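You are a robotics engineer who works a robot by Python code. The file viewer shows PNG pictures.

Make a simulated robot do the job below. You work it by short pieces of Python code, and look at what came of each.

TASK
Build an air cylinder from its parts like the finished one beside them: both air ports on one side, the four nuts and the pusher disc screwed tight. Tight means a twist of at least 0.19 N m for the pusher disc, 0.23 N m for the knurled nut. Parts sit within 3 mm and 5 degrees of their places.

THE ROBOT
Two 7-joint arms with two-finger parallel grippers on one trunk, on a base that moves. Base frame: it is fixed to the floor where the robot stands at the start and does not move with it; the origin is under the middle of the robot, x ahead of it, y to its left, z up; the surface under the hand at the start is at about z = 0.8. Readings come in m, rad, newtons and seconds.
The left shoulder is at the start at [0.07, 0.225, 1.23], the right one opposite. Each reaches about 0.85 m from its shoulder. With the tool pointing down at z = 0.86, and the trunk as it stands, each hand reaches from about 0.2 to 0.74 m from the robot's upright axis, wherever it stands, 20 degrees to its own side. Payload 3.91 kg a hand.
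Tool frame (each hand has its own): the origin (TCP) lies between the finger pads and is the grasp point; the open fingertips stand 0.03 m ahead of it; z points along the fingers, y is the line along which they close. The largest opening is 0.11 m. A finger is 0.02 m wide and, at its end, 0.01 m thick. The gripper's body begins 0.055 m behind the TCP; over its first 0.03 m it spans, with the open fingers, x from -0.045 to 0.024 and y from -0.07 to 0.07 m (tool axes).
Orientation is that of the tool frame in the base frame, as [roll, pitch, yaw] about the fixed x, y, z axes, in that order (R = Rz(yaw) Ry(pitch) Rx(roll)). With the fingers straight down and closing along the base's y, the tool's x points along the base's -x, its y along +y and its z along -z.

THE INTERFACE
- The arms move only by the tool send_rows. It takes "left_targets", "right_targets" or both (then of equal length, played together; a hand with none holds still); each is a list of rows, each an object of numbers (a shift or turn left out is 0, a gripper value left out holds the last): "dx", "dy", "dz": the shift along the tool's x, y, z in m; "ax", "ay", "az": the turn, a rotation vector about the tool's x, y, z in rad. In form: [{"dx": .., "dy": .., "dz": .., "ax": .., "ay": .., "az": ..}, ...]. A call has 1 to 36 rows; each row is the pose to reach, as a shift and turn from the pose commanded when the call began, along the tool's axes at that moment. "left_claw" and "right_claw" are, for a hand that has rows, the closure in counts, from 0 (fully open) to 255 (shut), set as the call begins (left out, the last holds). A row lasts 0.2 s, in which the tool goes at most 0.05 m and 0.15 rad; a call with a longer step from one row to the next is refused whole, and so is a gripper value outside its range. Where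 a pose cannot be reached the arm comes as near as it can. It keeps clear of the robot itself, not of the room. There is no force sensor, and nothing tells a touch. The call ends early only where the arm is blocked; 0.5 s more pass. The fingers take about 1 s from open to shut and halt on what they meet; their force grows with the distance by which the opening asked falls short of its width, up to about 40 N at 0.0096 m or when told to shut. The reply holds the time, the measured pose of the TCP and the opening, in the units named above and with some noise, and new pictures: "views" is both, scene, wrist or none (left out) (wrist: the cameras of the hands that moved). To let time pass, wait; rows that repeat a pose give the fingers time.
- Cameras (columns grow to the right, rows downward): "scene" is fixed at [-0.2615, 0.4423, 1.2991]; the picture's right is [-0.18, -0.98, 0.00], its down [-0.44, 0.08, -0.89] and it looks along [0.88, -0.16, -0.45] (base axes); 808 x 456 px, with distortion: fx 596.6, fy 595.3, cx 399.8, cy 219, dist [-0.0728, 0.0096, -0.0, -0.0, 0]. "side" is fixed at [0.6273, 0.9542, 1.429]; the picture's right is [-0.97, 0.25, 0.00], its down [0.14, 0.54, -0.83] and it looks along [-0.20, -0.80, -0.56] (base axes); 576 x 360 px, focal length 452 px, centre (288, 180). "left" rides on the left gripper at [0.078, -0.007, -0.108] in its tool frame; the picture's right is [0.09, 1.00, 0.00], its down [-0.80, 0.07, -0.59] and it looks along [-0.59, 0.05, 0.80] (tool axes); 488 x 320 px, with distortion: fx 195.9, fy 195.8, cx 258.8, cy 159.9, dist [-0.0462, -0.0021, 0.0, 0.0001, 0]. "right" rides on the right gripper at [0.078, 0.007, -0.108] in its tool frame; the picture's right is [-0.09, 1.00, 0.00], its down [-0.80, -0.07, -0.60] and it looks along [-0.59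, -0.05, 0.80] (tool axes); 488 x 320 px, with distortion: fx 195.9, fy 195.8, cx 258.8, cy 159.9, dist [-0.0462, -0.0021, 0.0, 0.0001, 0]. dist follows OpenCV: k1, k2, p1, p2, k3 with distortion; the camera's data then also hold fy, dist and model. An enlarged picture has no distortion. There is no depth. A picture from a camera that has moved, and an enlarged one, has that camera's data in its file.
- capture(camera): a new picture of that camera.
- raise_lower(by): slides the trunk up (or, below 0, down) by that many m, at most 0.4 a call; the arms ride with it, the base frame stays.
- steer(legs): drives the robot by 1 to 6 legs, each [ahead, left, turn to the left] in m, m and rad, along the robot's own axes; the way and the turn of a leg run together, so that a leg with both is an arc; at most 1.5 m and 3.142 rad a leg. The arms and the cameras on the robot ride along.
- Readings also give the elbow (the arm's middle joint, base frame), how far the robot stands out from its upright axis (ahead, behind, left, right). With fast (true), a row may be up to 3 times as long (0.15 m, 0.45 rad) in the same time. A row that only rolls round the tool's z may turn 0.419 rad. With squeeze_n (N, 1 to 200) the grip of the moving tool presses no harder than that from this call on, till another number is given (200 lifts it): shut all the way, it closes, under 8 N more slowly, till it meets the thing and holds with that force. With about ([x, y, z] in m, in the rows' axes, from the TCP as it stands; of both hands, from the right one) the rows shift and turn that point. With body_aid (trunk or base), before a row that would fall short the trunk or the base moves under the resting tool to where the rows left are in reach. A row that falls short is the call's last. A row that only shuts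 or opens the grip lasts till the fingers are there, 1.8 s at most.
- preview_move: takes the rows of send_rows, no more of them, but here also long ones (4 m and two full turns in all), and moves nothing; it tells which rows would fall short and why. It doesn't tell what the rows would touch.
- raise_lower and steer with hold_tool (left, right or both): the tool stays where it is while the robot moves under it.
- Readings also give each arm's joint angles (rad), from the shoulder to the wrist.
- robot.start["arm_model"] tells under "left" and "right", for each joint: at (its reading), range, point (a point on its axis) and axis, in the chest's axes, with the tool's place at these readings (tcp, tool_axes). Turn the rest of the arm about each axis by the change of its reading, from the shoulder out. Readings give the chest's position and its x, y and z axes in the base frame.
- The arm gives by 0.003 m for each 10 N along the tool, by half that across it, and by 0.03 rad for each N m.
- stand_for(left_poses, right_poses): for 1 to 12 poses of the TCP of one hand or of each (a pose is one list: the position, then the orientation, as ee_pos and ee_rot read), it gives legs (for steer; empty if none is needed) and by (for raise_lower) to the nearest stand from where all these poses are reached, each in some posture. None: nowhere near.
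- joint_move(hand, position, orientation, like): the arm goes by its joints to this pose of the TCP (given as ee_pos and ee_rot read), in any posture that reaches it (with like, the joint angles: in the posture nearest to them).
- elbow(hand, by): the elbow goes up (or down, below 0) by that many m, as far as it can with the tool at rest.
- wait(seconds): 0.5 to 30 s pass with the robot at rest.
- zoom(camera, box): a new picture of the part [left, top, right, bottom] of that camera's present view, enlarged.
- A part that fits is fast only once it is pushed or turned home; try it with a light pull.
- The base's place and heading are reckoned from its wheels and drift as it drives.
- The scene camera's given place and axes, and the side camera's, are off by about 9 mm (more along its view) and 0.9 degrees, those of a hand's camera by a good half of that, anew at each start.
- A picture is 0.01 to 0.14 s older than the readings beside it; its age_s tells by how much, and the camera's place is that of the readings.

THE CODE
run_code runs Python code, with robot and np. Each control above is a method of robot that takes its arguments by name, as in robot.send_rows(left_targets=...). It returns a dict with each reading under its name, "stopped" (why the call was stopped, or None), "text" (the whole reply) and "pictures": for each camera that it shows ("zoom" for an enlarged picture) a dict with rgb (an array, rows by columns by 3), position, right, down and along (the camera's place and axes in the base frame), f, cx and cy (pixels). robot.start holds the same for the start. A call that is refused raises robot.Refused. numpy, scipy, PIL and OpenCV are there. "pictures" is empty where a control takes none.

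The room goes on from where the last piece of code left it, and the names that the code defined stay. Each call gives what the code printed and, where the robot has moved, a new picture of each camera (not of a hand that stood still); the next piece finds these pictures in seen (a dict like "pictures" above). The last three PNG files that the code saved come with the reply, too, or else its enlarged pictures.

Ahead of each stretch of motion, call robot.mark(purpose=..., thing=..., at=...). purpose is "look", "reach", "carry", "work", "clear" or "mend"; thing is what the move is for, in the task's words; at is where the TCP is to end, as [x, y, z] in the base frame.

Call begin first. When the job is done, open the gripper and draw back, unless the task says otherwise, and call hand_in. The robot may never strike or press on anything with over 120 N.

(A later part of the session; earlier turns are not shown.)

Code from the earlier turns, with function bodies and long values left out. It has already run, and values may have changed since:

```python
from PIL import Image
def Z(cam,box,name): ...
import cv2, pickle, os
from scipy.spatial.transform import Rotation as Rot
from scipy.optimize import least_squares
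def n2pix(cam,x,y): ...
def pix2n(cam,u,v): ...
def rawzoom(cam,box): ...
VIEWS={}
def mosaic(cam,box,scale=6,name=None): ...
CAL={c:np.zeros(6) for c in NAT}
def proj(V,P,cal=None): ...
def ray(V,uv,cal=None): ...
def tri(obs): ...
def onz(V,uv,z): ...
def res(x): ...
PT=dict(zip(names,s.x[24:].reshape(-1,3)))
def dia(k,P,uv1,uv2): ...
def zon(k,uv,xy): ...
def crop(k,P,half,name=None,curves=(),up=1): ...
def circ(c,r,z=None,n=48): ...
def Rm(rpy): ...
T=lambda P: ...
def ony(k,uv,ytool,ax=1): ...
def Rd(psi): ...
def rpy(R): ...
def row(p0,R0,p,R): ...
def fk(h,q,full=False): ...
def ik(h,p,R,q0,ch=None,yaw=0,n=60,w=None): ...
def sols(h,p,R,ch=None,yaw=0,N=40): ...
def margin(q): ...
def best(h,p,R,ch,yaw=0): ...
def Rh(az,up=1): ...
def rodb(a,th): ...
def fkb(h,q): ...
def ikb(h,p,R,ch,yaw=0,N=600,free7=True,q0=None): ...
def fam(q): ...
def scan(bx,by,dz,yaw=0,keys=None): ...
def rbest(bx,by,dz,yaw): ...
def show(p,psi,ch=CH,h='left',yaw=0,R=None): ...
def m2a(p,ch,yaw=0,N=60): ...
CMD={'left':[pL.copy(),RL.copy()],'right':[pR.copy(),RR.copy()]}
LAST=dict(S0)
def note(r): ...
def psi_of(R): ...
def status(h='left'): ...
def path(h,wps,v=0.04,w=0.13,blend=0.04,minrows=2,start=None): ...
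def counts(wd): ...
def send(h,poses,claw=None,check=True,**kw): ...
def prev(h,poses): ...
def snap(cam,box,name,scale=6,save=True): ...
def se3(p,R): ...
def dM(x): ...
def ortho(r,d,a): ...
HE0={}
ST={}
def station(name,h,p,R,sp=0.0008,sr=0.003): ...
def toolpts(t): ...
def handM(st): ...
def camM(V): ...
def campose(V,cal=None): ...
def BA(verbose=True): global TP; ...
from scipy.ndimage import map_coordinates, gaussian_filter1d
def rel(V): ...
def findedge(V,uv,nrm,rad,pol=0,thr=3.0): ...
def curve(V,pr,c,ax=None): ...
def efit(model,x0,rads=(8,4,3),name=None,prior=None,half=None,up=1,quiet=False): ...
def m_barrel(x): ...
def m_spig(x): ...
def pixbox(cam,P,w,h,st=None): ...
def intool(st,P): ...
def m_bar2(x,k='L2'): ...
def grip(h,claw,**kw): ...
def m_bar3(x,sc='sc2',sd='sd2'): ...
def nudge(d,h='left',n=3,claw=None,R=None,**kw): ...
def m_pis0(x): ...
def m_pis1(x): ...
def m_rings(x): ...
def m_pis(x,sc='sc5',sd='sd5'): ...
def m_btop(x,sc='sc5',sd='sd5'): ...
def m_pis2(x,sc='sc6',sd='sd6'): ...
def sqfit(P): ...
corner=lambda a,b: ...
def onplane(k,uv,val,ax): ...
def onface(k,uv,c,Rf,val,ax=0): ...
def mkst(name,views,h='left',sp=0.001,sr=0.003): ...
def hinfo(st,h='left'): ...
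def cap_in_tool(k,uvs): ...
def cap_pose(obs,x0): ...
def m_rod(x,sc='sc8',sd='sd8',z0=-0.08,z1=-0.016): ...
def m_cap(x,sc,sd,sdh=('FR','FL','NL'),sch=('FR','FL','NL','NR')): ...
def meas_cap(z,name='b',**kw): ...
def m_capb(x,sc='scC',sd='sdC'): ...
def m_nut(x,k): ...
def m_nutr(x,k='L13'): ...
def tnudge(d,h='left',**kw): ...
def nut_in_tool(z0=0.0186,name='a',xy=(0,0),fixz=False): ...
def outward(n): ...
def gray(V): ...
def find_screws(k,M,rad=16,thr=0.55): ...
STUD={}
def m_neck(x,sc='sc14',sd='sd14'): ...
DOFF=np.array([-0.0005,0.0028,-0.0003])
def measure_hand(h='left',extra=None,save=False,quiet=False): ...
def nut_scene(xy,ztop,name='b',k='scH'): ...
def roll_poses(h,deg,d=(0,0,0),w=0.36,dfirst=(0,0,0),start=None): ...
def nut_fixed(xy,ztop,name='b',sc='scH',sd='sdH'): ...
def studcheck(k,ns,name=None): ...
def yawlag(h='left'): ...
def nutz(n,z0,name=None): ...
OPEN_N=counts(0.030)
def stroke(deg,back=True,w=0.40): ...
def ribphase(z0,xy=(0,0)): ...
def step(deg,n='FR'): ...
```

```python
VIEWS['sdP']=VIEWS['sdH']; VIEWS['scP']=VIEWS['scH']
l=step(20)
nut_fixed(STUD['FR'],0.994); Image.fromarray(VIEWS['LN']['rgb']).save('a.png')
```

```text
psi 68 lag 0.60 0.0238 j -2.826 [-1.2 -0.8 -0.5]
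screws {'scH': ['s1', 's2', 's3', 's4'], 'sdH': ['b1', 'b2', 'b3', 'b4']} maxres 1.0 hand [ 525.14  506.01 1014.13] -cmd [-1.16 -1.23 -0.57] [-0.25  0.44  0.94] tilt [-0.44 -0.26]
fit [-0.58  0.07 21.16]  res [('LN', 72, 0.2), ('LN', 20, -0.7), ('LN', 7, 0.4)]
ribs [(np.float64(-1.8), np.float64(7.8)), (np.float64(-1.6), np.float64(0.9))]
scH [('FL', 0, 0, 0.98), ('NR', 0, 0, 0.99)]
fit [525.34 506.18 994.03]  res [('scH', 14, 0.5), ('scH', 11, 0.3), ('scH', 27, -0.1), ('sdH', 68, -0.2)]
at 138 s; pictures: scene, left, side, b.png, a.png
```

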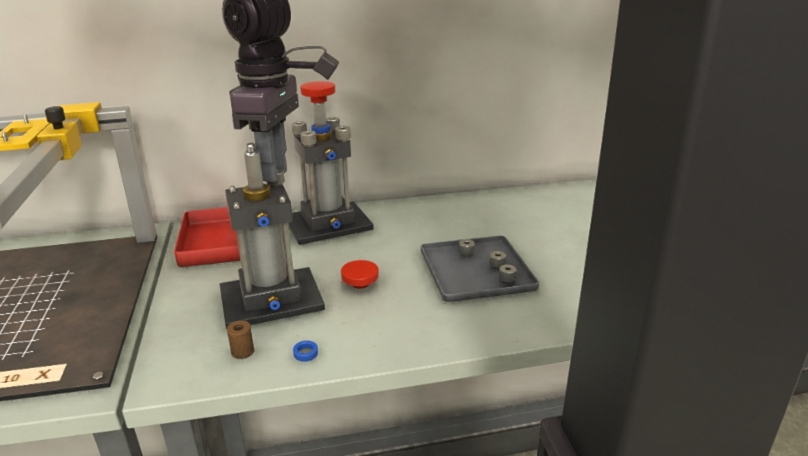

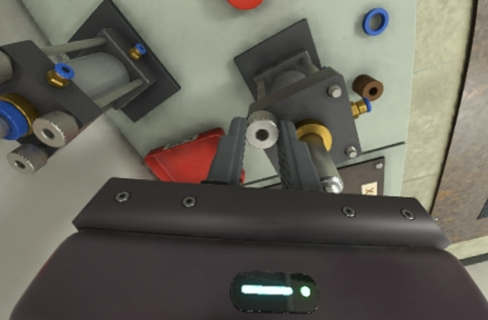

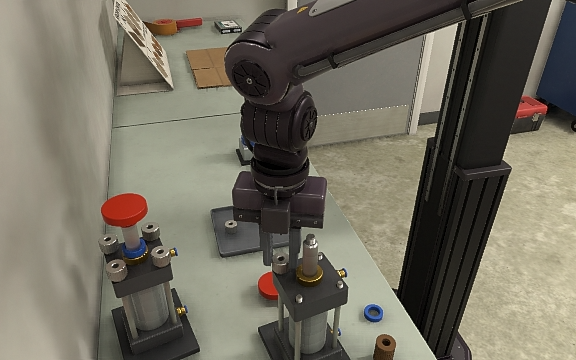

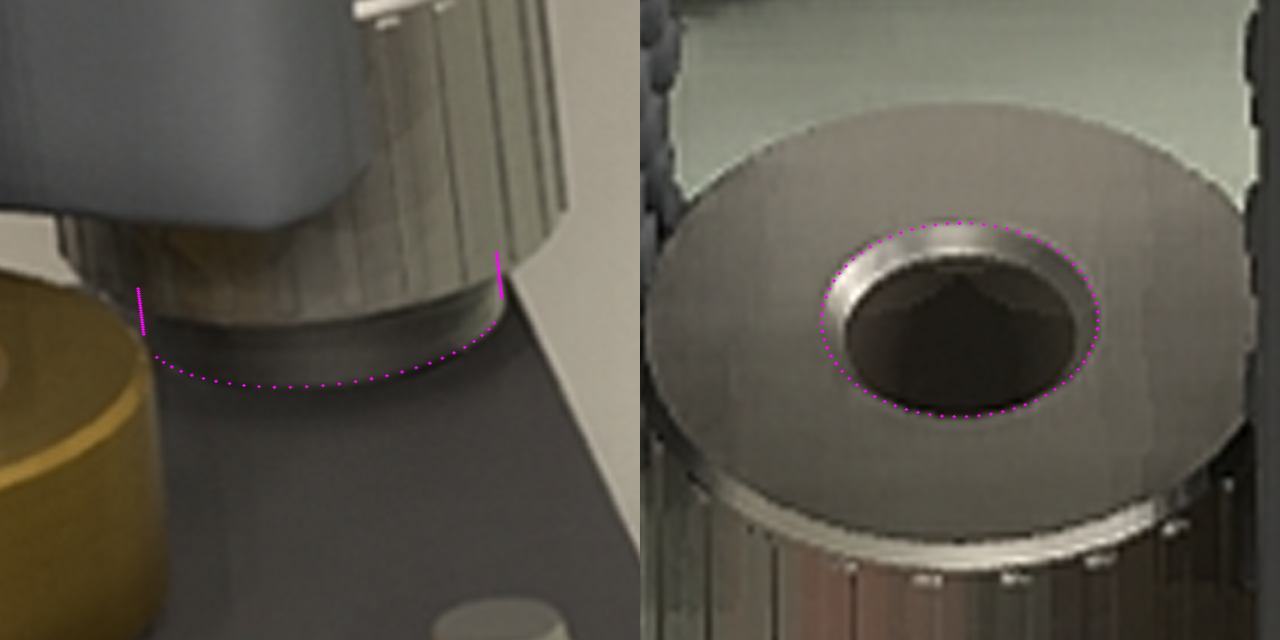

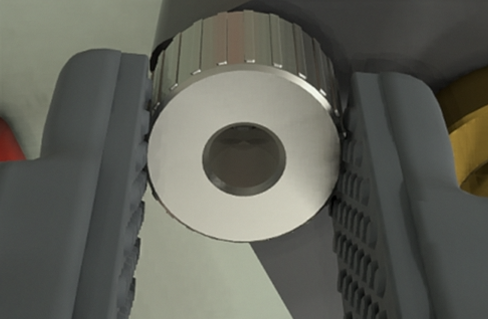

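```python
def feat_snap(name): return snap('left',[0,0,488,175],name,2,save=False)
def rel_motion(k1,k2,h='left'):
    """small hand rotation between two hand-camera views, from tracked features with depth by table plane or far"""
    A=gray(VIEWS[k1]).astype(np.uint8);B=gray(VIEWS[k2]).astype(np.uint8); V=VIEWS[k1]; E=HE0[h]@dM(CAL[h]); M=se3(*CMD[h])@E
    mask=cv2.erode((V['rgb'].sum(2)>0).astype(np.uint8),np.ones((25,25)))*255
    cx=int(V['cx']); mask[int(V['cy']-0.33*V['f']):,int(cx-0.33*V['f']):int(cx+0.35*V['f'])]=0; mask[int(V['cy']+0.04*V['f']):]=0
    p=cv2.goodFeaturesToTrack(A,300,0.01,8,mask=mask); q,s_,e=cv2.calcOpticalFlowPyrLK(A,B,p,None,winSize=(17,17),maxLevel=2)
    ok=(s_.ravel()==1); p=p[ok,0]+.5;q=q[ok,0]+.5
    d=np.c_[(p[:,0]-V['cx'])/V['f'],(p[:,1]-V['cy'])/V['f'],np.ones(len(p))]; dw=d@M[:3,:3].T
    t=(0.82-M[2,3])/np.minimum(dw[:,2],-0.05); P=M[:3,3]+dw*t[:,None]
    t=np.where(P[:,0]<0.31,(0.0-M[2,3])/np.minimum(dw[:,2],-0.05),t); t=np.where(P[:,0]>0.815,(0.815-M[0,3])/np.maximum(dw[:,0],1e-3),t); P=M[:3,3]+dw*t[:,None]
    V2=VIEWS[k2]
    def res(x):
        M2=se3(*CMD[h])@dM(x)@E; c=(P-M2[:3,3])@M2[:3,:3]; return (np.c_[V2['cx']+V2['f']*c[:,0]/c[:,2],V2['cy']+V2['f']*c[:,1]/c[:,2]]-q).ravel()
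    s=least_squares(res,np.zeros(6),loss='cauchy',f_scale=0.3,x_scale=0.001); print('n',len(p),'tool shift',np.round(s.x[:3]*1000,2),'turn deg',np.round(np.degrees(s.x[3:]),2),'med',np.round(np.median(abs(s.fun)),2)); return s.x
feat_snap('F1'); M1=measure_hand()
grip('left',OPEN_N); print('lag',yawlag(),LAST['left_opening'])
feat_snap('F2'); M2=measure_hand(); print('screws turn',np.degrees(Rot.from_matrix(M1[:3,:3].T@M2[:3,:3]).as_rotvec()))
rel_motion('F1','F2'); nut_fixed(STUD['FR'],0.994); studcheck('scH',['FL','NR'])
```

```text
screws {'scH': ['s1', 's2', 's3', 's4'], 'sdH': ['b1', 'b2', 'b3', 'b4']} maxres 1.0 hand [ 525.14  506.02 1014.13] -cmd [-1.16 -1.22 -0.57] [-0.25  0.44  0.94] tilt [-0.44 -0.25]
lag -0.20120950630051274 0.0306
screws {'scH': ['s1', 's2', 's3', 's4'], 'sdH': ['b1', 'b2', 'b3', 'b4']} maxres 0.8 hand [ 525.18  506.47 1014.25] -cmd [-1.11 -0.77 -0.45] [-0.3   0.43  0.03] tilt [-0.43 -0.3 ]
screws turn [0.0293 0.0326 0.9084]
n 297 tool shift [-0.45  0.54 -0.24] turn deg [-0.03  0.02  0.76] med 0.35
fit [525.33 506.16 993.99]  res [('scH', 14, 0.5), ('scH', 15, 0.1), ('scH', 23, -0.1), ('sdH', 68, -0.2)]
scH [('FL', 0, 0, 0.98), ('NR', 0, 0, 0.99)]
at 138 s; pictures: scene, left, side, b.png
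```

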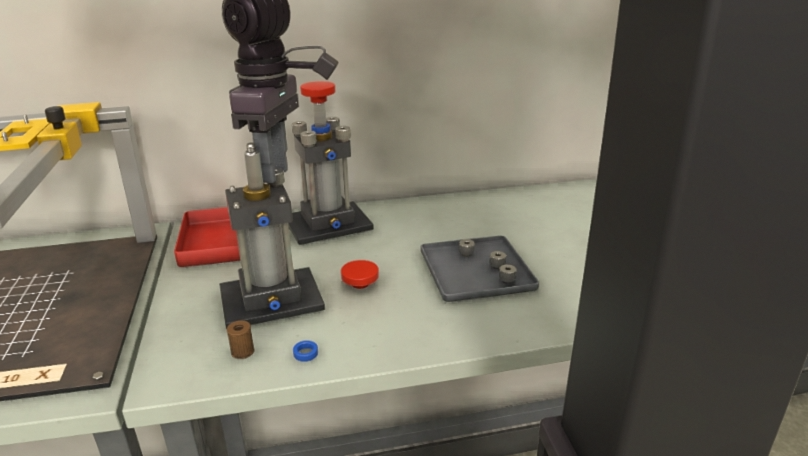

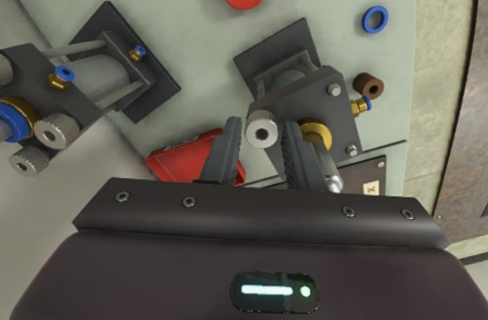

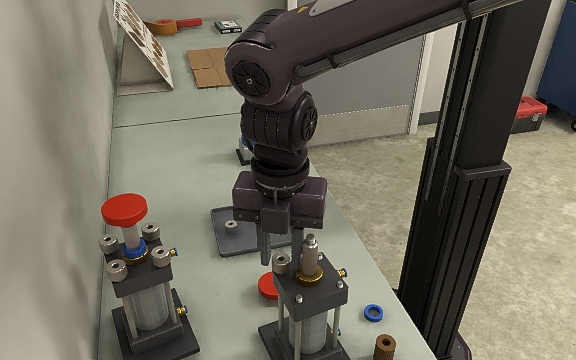

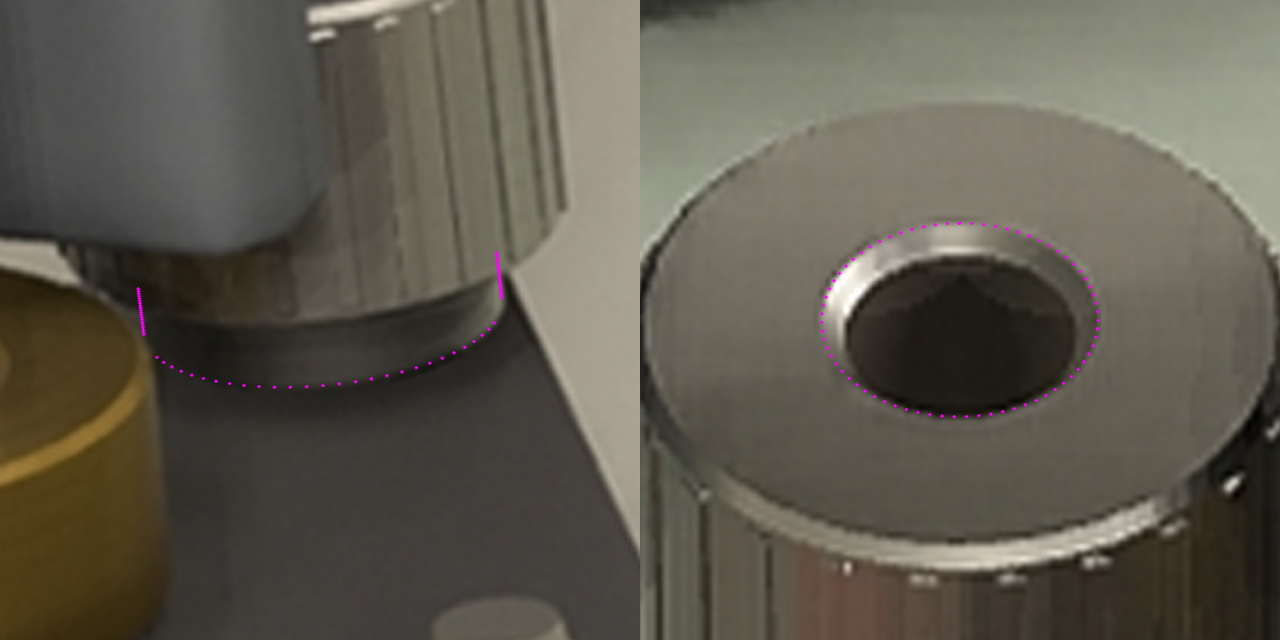

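```python
def nut_in_tool(z0=0.0186,name='a',xy=(0,0),fixz=False,quiet=False):
    P=CMD['left'][0]+CMD['left'][1]@[xy[0],xy[1],z0]
    snap('left',pixbox('left',P,81,53),'LN',6,save=False); station('ln','left',*CMD['left']); VIEWS['LN']['st']='ln'
    M=handM('ln'); V=VIEWS['LN']; ax=-M[:3,2]
    g=gray(V); G=cv2.GaussianBlur(np.sqrt(np.hypot(cv2.Sobel(g,cv2.CV_32F,1,0),cv2.Sobel(g,cv2.CV_32F,0,1))),(0,0),1.5)
    c=M[:3,:3]@[xy[0],xy[1],z0]+M[:3,3]; U=np.concatenate([curve(V,pr,c,ax)[0] for pr in [('c',0.0049,0,-180,180),('c',0.0121,0,110,250),('c',0.0121,0,-70,70)]])
    best=max((map_coordinates(G,[U[:,1]+dv-.5,U[:,0]+du-.5],order=1).mean(),du,dv) for du in range(-40,41,2) for dv in range(-36,37,2))
    p,d=ray(V,proj(V,c)+best[1:]); P=p+d*((c-p)@ax)/(d@ax); x0=(P-M[:3,3])@M[:3,:3]
    def mod(x):
        c=M[:3,:3]@x[:3]+M[:3,3]; k='LN'
        return [(k,('c',0.00519,0,-180,180),c,ax),(k,('c',0.01205,0,130,230),c,ax),(k,('c',0.01188,0,-60,60),c,ax)]
    x=efit(mod,x0,rads=(6,4,3),name=name,prior=[.005,.005,1e-5 if fixz else .002],quiet=quiet); ST.pop('ln'); return x
def leave_and_hover(n,psi_now,nut,psi_pick,claw=0.038):
    """from tie rod n (hand at psi_now, unwrapped) to the hover over a nut in the tray"""
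    p0,R0=CMD['left']; o=outward(n); N=PT[nut]; tgt=np.array([N[0]+0.0009,N[1]+0.0018,N[2]+0.0186+0.012])
    way={'FR':[(p0+[0,0,0.014],45),(np.r_[p0[:2]+0.03*o,1.045],85),([0.53,0.40,1.04],None)],
         'NR':[(p0+[0,0,0.014],20),(np.r_[p0[:2]+0.03*o,1.045],50),([0.45,0.39,1.03],None)],
         'NL':[(p0+[0,0,0.014],20),(np.r_[p0[:2]+0.02*o,1.06],50),([0.45,0.53,1.10],90),([0.47,0.40,1.08],None)],
         'FL':[(p0+[0,0,0.014],20),(np.r_[p0[:2]+0.02*o,1.06],50),([0.52,0.55,1.10],90),([0.52,0.40,1.08],None)]}[n]
    W=[]
    for p,a in way: W.append((p,Rd(psi_now+(a if a is not None else 0.6*(psi_pick-psi_now)))))
    W+=[([tgt[0],tgt[1],0.91],Rd(psi_pick)),(tgt,Rd(psi_pick))]
    return path('left',W,v=0.04,w=0.30,blend=0.02)
pa=leave_and_hover('FR',-292,'nutC',-15)
for p,R in pa: print(np.round(p,3),round(psi_of(R)))
print(prev('left',pa))
```

```text
[0.526 0.507 1.016] 73
[0.526 0.507 1.02 ] 86
[0.526 0.507 1.026] 103
[0.531 0.504 1.031] 120
[0.541 0.497 1.038] 137
[0.549 0.488 1.044] 154
[0.546 0.47  1.044] 171
[0.542 0.452 1.043] -172
[0.538 0.433 1.042] -156
[0.533 0.414 1.041] -139
[0.528 0.391 1.035] -122
[0.52  0.358 1.016] -105
[0.512 0.325 0.997] -89
[0.503 0.291 0.977] -72
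[0.495 0.258 0.958] -56
[0.487 0.224 0.939] -40
[0.479 0.191 0.92 ] -23
[0.475 0.174 0.888] -15
[0.475 0.174 0.866] -15
[0.475 0.174 0.858] -15
left hand would fall short: row 12, 13, 14, 15, 16, 17, 18, 19, 20 (row 12: joint 3, 7 at its end (1 is at the shoulder); short by 0.013 m and 2.164 rad; another posture of the arm reaches the last pose; with body_aid the robot looks for a place from which the rows are in reach)
at 138 s; pictures: scene, side
```

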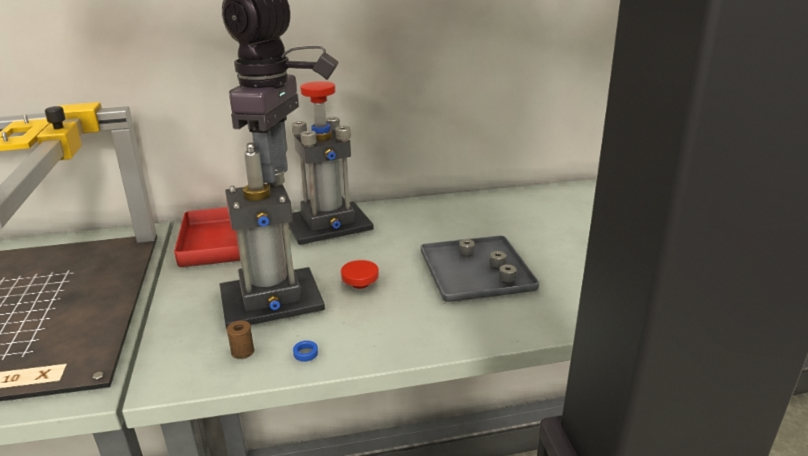

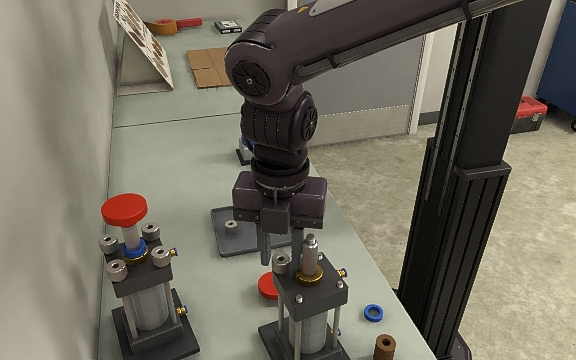

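```python
def rows_of(h,poses):
    rows=[];last=np.zeros(3)
    for p,R in poses:
        r=row(*CMD[h],p,R); a=np.array([r['ax'],r['ay'],r['az']]); n=np.linalg.norm(a)
        if n>1e-9: a=min((a+k*2*np.pi*a/n for k in (-1,0,1)),key=lambda b:np.linalg.norm(b-last))
        a[abs(a)<1e-9]=0; r.update(ax=float(a[0]),ay=float(a[1]),az=float(a[2])); rows.append(r); last=a
    return rows
def prev(h,poses): return robot.preview_move(**{h+'_targets':rows_of(h,poses)})['text']
def send(h,poses,claw=None,check=True,**kw):
    for i in range(0,len(poses),36):
        part=poses[i:i+36]; rows=rows_of(h,part)
        if check:
            pv=robot.preview_move(**{h+'_targets':rows})
            if 'every row is in reach' not in pv['text']: print('PREVIEW:',pv['text']); raise RuntimeError('not in reach')
        a={h+'_targets':rows,'views':'none'}; a.update(kw)
        if claw is not None: a[h+'_claw']=int(claw)
        r=note(robot.send_rows(**a)); CMD[h]=[np.array(part[-1][0],float),part[-1][1].copy()]
        if r['stopped']: print('STOPPED',r['text']); status(h); raise RuntimeError('stopped')
    return r
robot.mark(purpose='reach',thing='second knurled nut',at=[*PT['nutC'][:2],0.846])
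try: send('left',pa)
except robot.Refused as e: print('refused',e)
status()
if abs(CMD['left'][0][2]-0.858)<0.01:
    z0=LAST['left_ee_pos'][2]-0.0005-PT['nutC'][2]; print(z0); xn=nut_in_tool(z0=z0)
```

```text
refused row 2 steps farther than a row can; nothing moved
left t 138.4 stopped None cmd [0.5263 0.5072 1.0147] psi 67.5 err mm [-0.7 -3.1  0.2] deg [-0.13  0.28 -0.2 ] open 0.0306 q [1.379, 1.148, -1.923, 1.89, -1.087, -0.232, -2.838] chest [0.1461, 0.197, 1.4455]
at 138 s; pictures: scene, side
```

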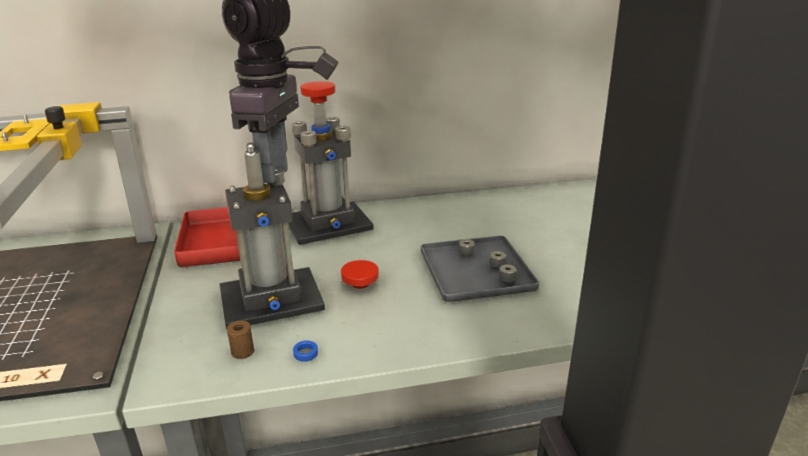

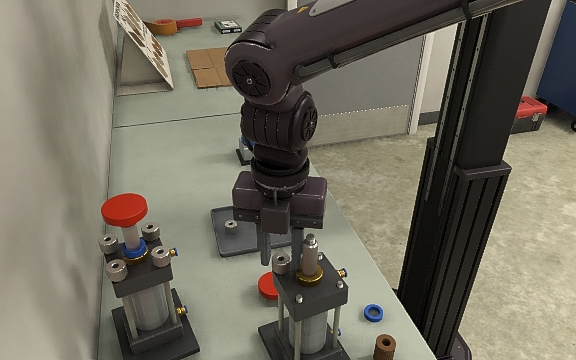

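```python
def leave_and_hover(n,psi_now,nut,psi_pick):
    p0,R0=CMD['left']; o=outward(n); N=PT[nut]; tgt=np.array([N[0]+0.0009,N[1]+0.0018,N[2]+0.0186+0.012]); D=psi_pick-psi_now
    way={'FR':[(p0+[0,0,0.014],22),(np.r_[p0[:2]+0.03*o,1.045],40),([0.53,0.40,1.04],None)],
         'NR':[(p0+[0,0,0.014],15),(np.r_[p0[:2]+0.03*o,1.045],30),([0.45,0.39,1.03],None)],
         'NL':[(p0+[0,0,0.014],22),(np.r_[p0[:2]+0.03*o,1.045],40),([0.405,0.51,1.045],55),([0.43,0.38,1.02],None)],
         'FL':[(p0+[0,0,0.014],15),(np.r_[p0[:2]+0.03*o,1.045],30),([0.575,0.53,1.045],45),([0.55,0.38,1.02],None)]}[n]
    W=[(p,Rd(psi_now+(a if a is not None else 0.62*D))) for p,a in way]
    W+=[([tgt[0],tgt[1],0.91],Rd(psi_pick)),(tgt,Rd(psi_pick))]
    return path('left',W,v=0.04,w=0.14,blend=0.02)
pa=leave_and_hover('FR',-292.5,'nutC',-170)
for p,R in pa[:9]: print(np.round(p,3),round(psi_of(R)))
send('left',pa); status()
z0=LAST['left_ee_pos'][2]-0.0005-PT['nutC'][2]; print(z0); xn=nut_in_tool(z0=z0)
```

```text
[0.526 0.507 1.016] 70
[0.526 0.507 1.02 ] 76
[0.526 0.507 1.025] 84
[0.529 0.505 1.031] 92
[0.54  0.498 1.038] 99
[0.549 0.489 1.044] 107
[0.547 0.471 1.044] 115
[0.542 0.452 1.043] 123
[0.538 0.433 1.042] 130
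left t 143.6 stopped None cmd [0.4747 0.174  0.8582] psi -170.0 err mm [-1.3 -2.5  2. ] deg [-0.3   0.18 -0.2 ] open 0.0304 q [0.867, 0.113, -1.798, 1.246, -1.023, -0.557, -0.347] chest [0.1475, 0.1959, 1.4468]
0.032111164939044534
fit [ 0.07  0.53 31.34]  res [('LN', 61, -0.2), ('LN', 20, 0.6), ('LN', 24, -0.0)]
at 144 s; pictures: scene, left, side, a.png
```

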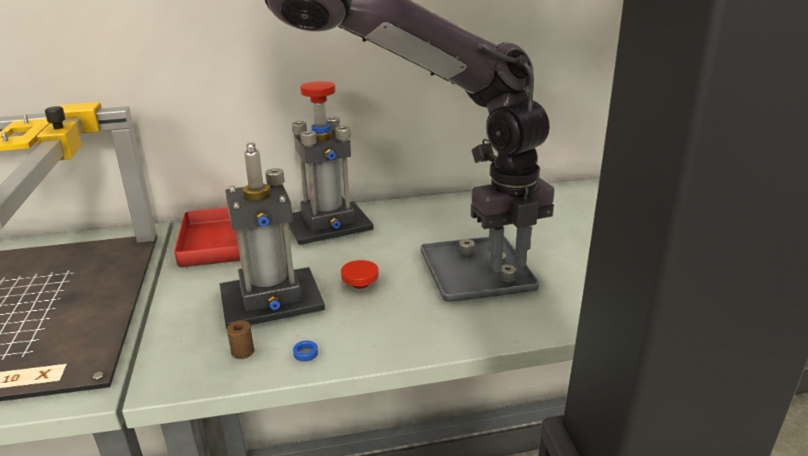

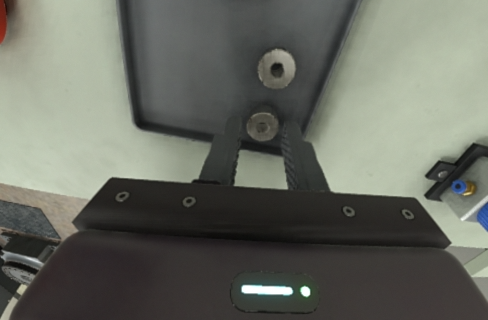

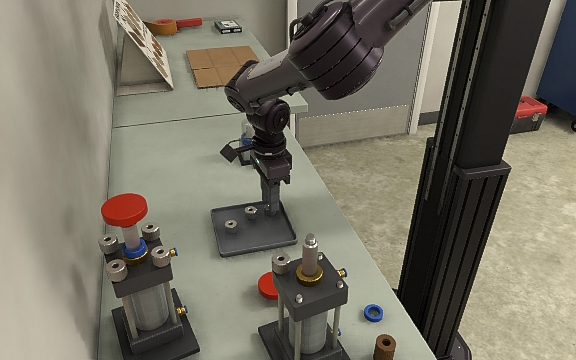

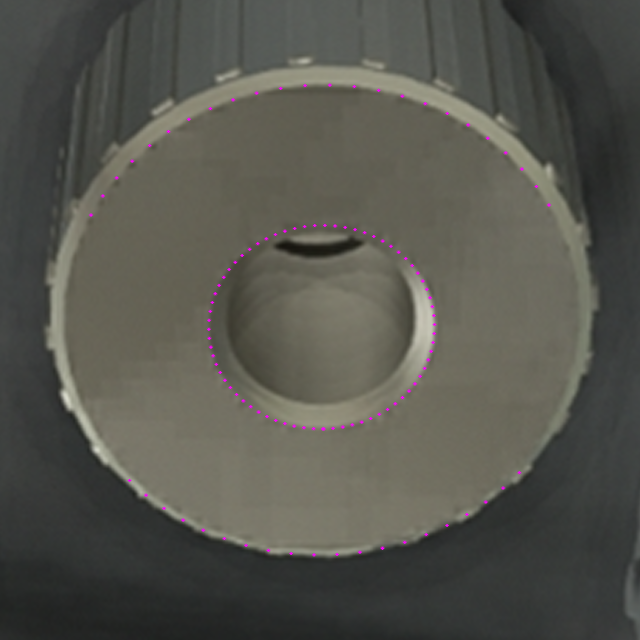

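```python
def pick(xn,z0):
    zz=(xn[2]+z0)/2; x=xn[0]-0.58*(zz-xn[2])
    tnudge([x,xn[1],zz-0.0183],n=3); grip('left',255,squeeze_n=25); print('opening',LAST['left_opening'])
    assert 0.022<LAST['left_opening']<0.026
    return nut_in_tool(name=None)
def carry_nut(n,psi0,psi1,xn,off=(0.0003,0.0011)):
    p0,R0=CMD['left']; o=outward(n); S=STUD[n]+off; D=psi1-psi0; R1=Rd(psi1)
    S=S-(R1@[xn[0],xn[1],0])[:2]; zt=0.9803+0.004+0.022+xn[2]
    way={'NL':[([0.43,0.38,1.03],0.55),([0.41,0.50,1.04],0.85),([*(S+0.03*o),1.04],1)],
         'FL':[([0.56,0.38,1.03],0.55),([0.572,0.52,1.04],0.85),([*(S+0.03*o),1.04],1)],
         'NR':[([0.45,0.36,1.03],0.6),([*(S+0.03*o),1.04],1)]}[n]
    W=[([p0[0],p0[1],0.89],Rd(psi0+0.08*D))]+[(p,Rd(psi0+f*D)) for p,f in way]
    pa=path('left',W,v=0.04,w=0.14,blend=0.03)
    pb=path('left',[([*(S+0.004*o),1.035],R1),([*S,zt+0.004],R1),([*S,zt],R1)],v=0.014,blend=0.004,start=pa[-1])
    return pa+pb
def nut_world(xn,n):
    M=measure_hand(); b=M[:3,:3]@(xn+[0,0,0.022])+M[:3,3]; print('nut bottom via hand',np.round(b*1000,2),'- stud',np.round((b[:2]-STUD[n])*1000,2))
    def mod(x):
        c=x[:3]; sc,sd='scH','sdH'
        return [(sc,('s',0.009,0.0008,0.003,1),c,None),(sc,('s',0.009,0.0008,0.003,-1),c,None),(sc,('c',0.00519,0.022,-180,180),c,None),(sd,('s',0.0126,0.007,0.011,-1),c,None),(sd,('s',0.0126,0.007,0.011,1),c,None),(sd,('c',0.0126,0.006,-70,70),c,None)]
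    x=efit(mod,b,rads=(5,3,2.5),name='b',prior=[.001]*3); print('direct - stud',np.round((x[:2]-STUD[n])*1000,2)); return b,x
xn=pick(xn,z0)
robot.mark(purpose='carry',thing='second knurled nut onto its tie rod',at=[*STUD['NL'],1.017])
pa=carry_nut('NL',-170,22,xn); print(len(pa),prev('left',pa))
```

```text
opening 0.0237
fit [ 1.12 -0.06 16.85]  res [('LN', 56, -0.1), ('LN', 20, 0.3), ('LN', 23, -0.0)]
32 every row is in reach
at 146 s; pictures: scene, left, side, 549_zoom.png
```

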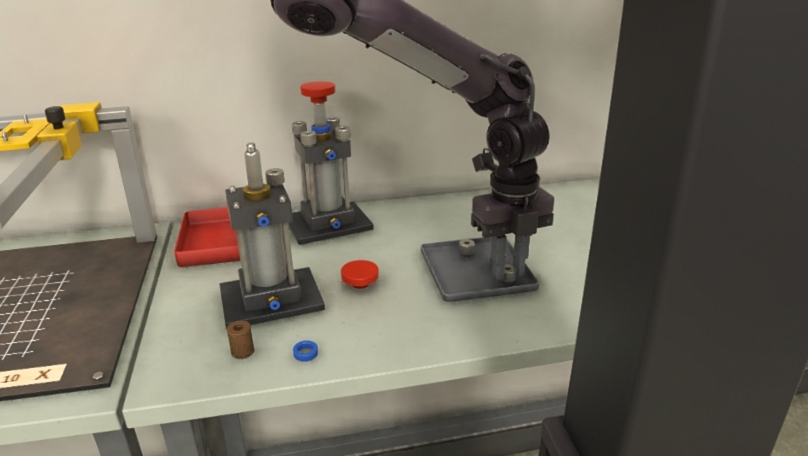

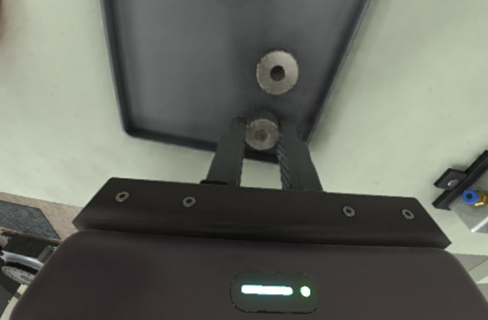

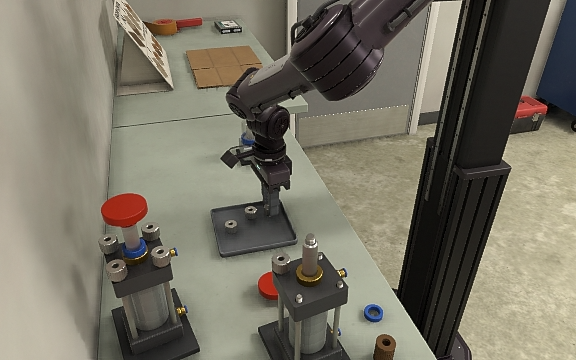

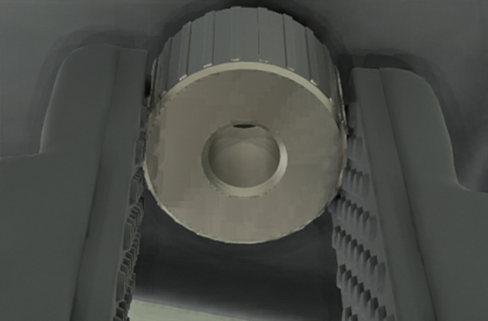

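```python
send('left',pa); status()
xn=nut_in_tool(z0=0.0172,xy=(0.001,0)); b,x=nut_world(xn,'NL')
```

```text
left t 152.5 stopped None cmd [0.4572 0.5565 1.0231] psi 22.0 err mm [ 0.  -0.8 -1. ] deg [-0.26  0.08 -0.14] open 0.0237 q [1.019, 1.459, -1.588, 2.051, -1.08, -0.3, 2.468] chest [0.1454, 0.1977, 1.447]
fit [ 0.93 -0.02 17.17]  res [('LN', 64, -0.1), ('LN', 20, 0.4), ('LN', 22, -0.1)]
screws {'scH': ['s1', 's2', 's3', 's4'], 'sdH': ['b1', 'b2', 'b4']} maxres 0.2 hand [ 456.9   558.57 1022.82] -cmd [-0.27  2.07 -0.33] [-0.26  0.11 -0.01] tilt [-0.11 -0.26]
nut bottom via hand [455.97 558.03 983.65] - stud [0.12 3.1 ]
fit [455.55 557.92 983.7 ]  res [('scH', 18, 0.0), ('scH', 17, 0.8), ('scH', 67, -0.2), ('sdH', 20, 0.0), ('sdH', 0, None), ('sdH', 12, 0.1)]
direct - stud [-0.3   2.98]
at 152 s; pictures: scene, left, side, a.png, b.png
```

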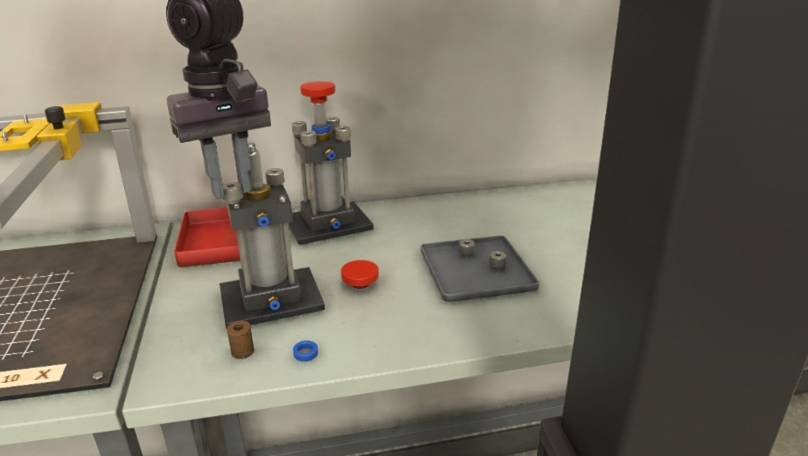

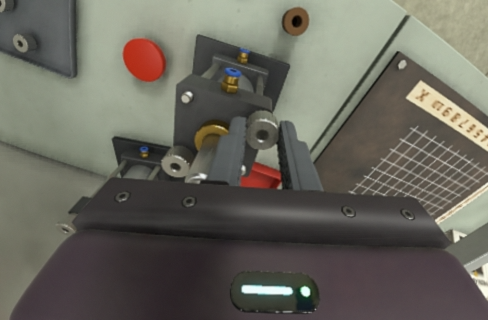

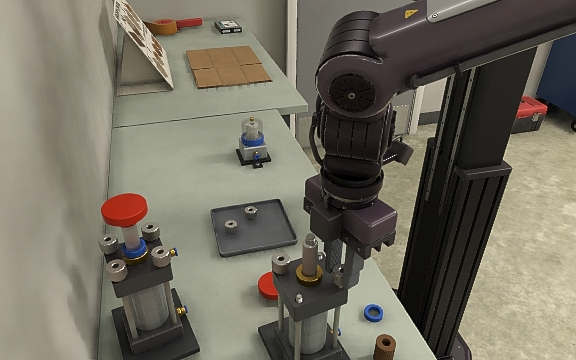

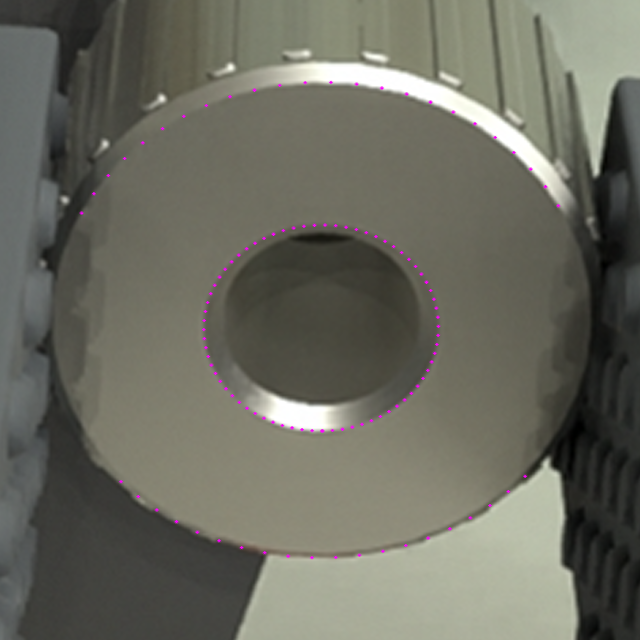

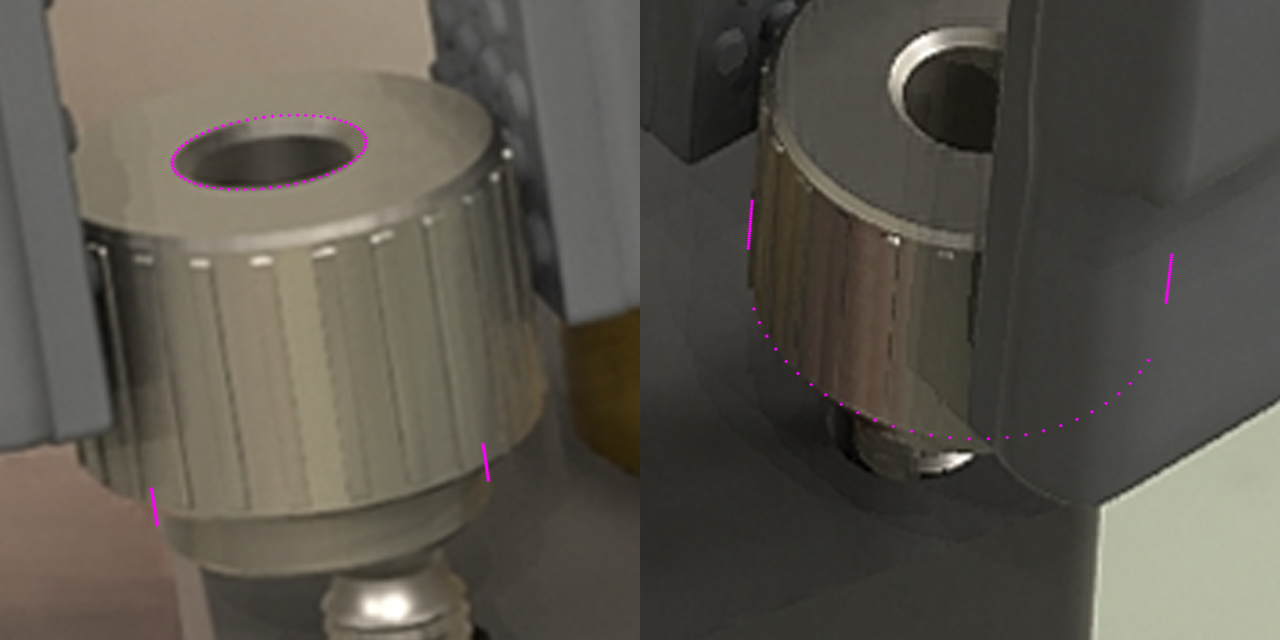

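```python
nudge([0.0001,-0.0030,-0.0018],n=2); b,x=nut_world(xn,'NL')
```

```text
screws {'scH': ['s1', 's2', 's3', 's4'], 'sdH': ['b1', 'b2', 'b4']} maxres 0.4 hand [ 456.83  553.16 1021.15] -cmd [-0.44 -0.35 -0.2 ] [-0.27  0.16 -0.01] tilt [-0.16 -0.27]
nut bottom via hand [455.87 552.61 981.98] - stud [ 0.01 -2.32]
fit [455.49 552.57 982.01]  res [('scH', 17, 0.5), ('scH', 20, 0.8), ('scH', 70, -0.3), ('sdH', 20, -0.1), ('sdH', 0, None), ('sdH', 15, 0.4)]
direct - stud [-0.36 -2.36]
at 154 s; pictures: scene, left, side, b.png
```

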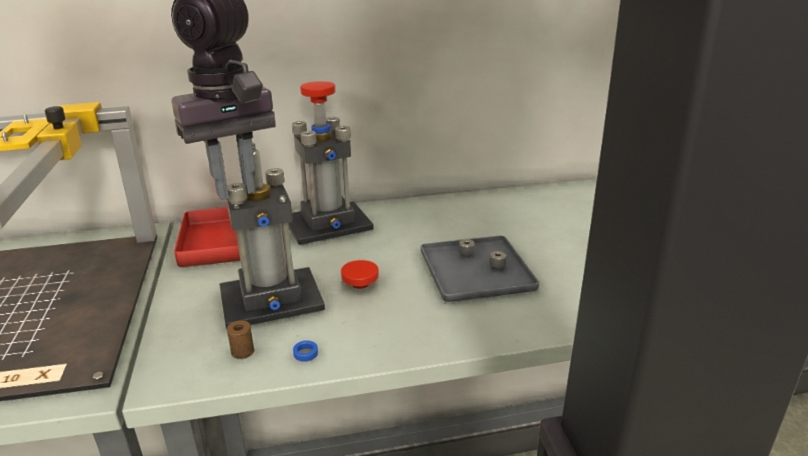

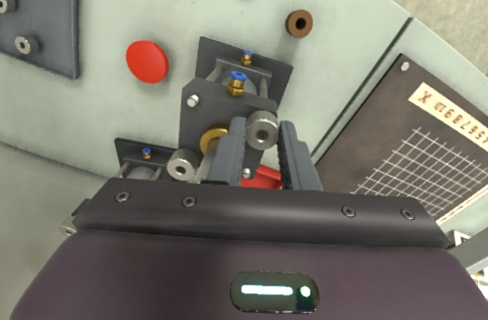

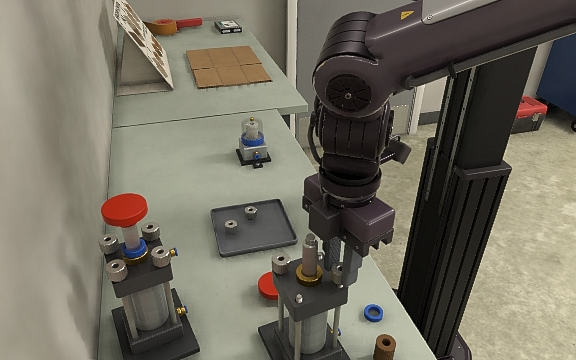

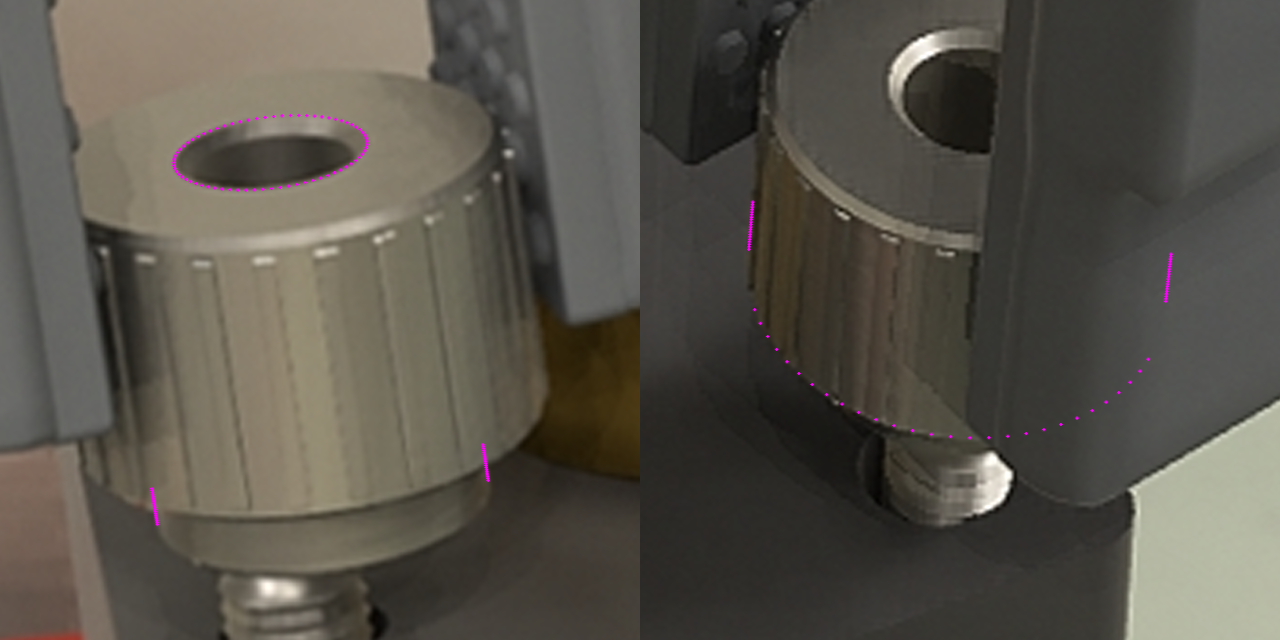

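```python
nudge([0.0002,0.0024,-0.001],n=2); status(); b,x=nut_world(xn,'NL')
```

```text
left t 154.4 stopped None cmd [0.4575 0.5559 1.0203] psi 22.0 err mm [-0.7 -2.5 -1.6] deg [-0.26  0.08 -0.14] open 0.0237 q [1.012, 1.449, -1.588, 2.051, -1.075, -0.309, 2.475] chest [0.1457, 0.1976, 1.447]
screws {'scH': ['s1', 's2', 's3', 's4'], 'sdH': ['b1', 'b2', 'b4']} maxres 0.3 hand [ 456.8   554.92 1019.78] -cmd [-0.67 -0.99 -0.56] [-0.21  0.06 -0.09] tilt [-0.06 -0.21]
nut bottom via hand [455.9  554.41 980.62] - stud [ 0.05 -0.52]
fit [455.27 554.32 980.5 ]  res [('scH', 17, -0.3), ('scH', 20, 0.5), ('scH', 66, -0.3), ('sdH', 20, 0.3), ('sdH', 0, None), ('sdH', 14, -0.8)]
direct - stud [-0.58 -0.61]
at 154 s; pictures: scene, side, b.png
```

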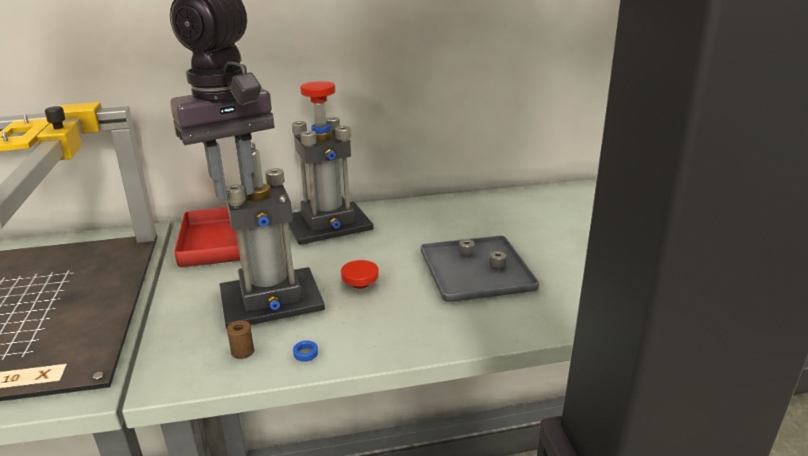

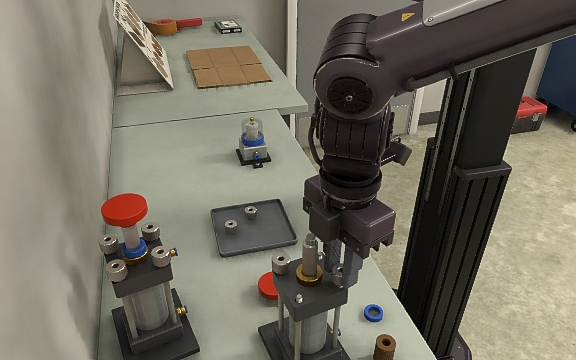

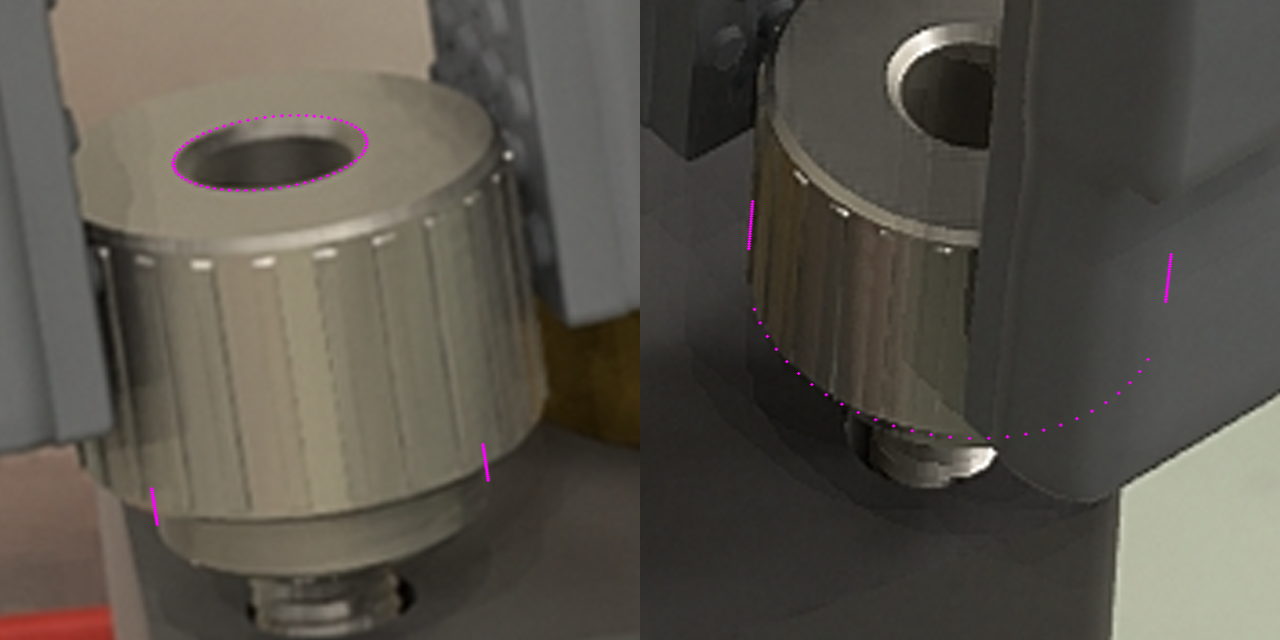

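```python
def seat_and_start(n,xn,err,bottom,deg):
    robot.mark(purpose='work',thing='screw the knurled nut on',at=[*STUD[n],1.013])
    nudge([-err[0],-err[1],0.9760-bottom],n=3)
    z=nutz(n,0.9992,name='b'); print(np.round((np.array(LAST['left_ee_pos'])+DOFF-CMD['left'][0])*1000,1))
    if z>0.9998: raise RuntimeError('nut not on the tip')
    p0,R0=CMD['left']; e=np.array([xn[0],xn[1],0]); ps=roll_poses('left',-deg,d=(0,0,-0.00125*deg/360+0.0002),dfirst=(0,0,-0.0003),w=0.33)
    ps=[(p+R0@e-R@e,R) for p,R in ps]
    send('left',ps); print('lag %.2f'%yawlag(),'j7',LAST['left_joint angles'][6],np.round((np.array(LAST['left_ee_pos'])+DOFF-CMD['left'][0])*1000,1))
    return z
z=seat_and_start('NL',xn,(-0.00025,-0.00055),0.98055,300)
grip('left',OPEN_N); status(); M=measure_hand(); xn=nut_in_tool(z0=M[2,3]-0.9983); nut_fixed(STUD['NL'],0.9983); studcheck('scH',['NR'])
```

```text
nut NL dy 0.10 top 999.14
[-0.  -0.4  0.6]
lag -0.26 j7 -2.763 [-2.  -0.   0.4]
left t 159.9 stopped None cmd [0.457  0.557  1.0147] psi 82.0 err mm [-0.6 -3.3 -0.2] deg [ 0.03  0.2  -0.26] open 0.0305 q [1.129, 1.436, -1.733, 2.037, -1.047, -0.309, -2.763] chest [0.1455, 0.1969, 1.4471]
screws {'scH': ['s1'], 'sdH': ['b2', 'b3', 'b4']} maxres 0.6 hand [ 455.88  555.77 1014.57] -cmd [-1.1  -1.25 -0.08] [-0.04  0.28 -0.01] tilt [-0.28 -0.04]
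fit [ 0.12  0.14 16.89]  res [('LN', 72, 0.1), ('LN', 20, -0.6), ('LN', 24, 0.3)]
fit [455.78 554.94 998.3 ]  res [('scH', 15, 0.7), ('scH', 2, 0.6), ('scH', 28, -0.0), ('sdH', 66, -0.2)]
scH [('NR', 0, 0, 0.88)]
at 160 s; pictures: scene, left, side, a.png, b.png
```

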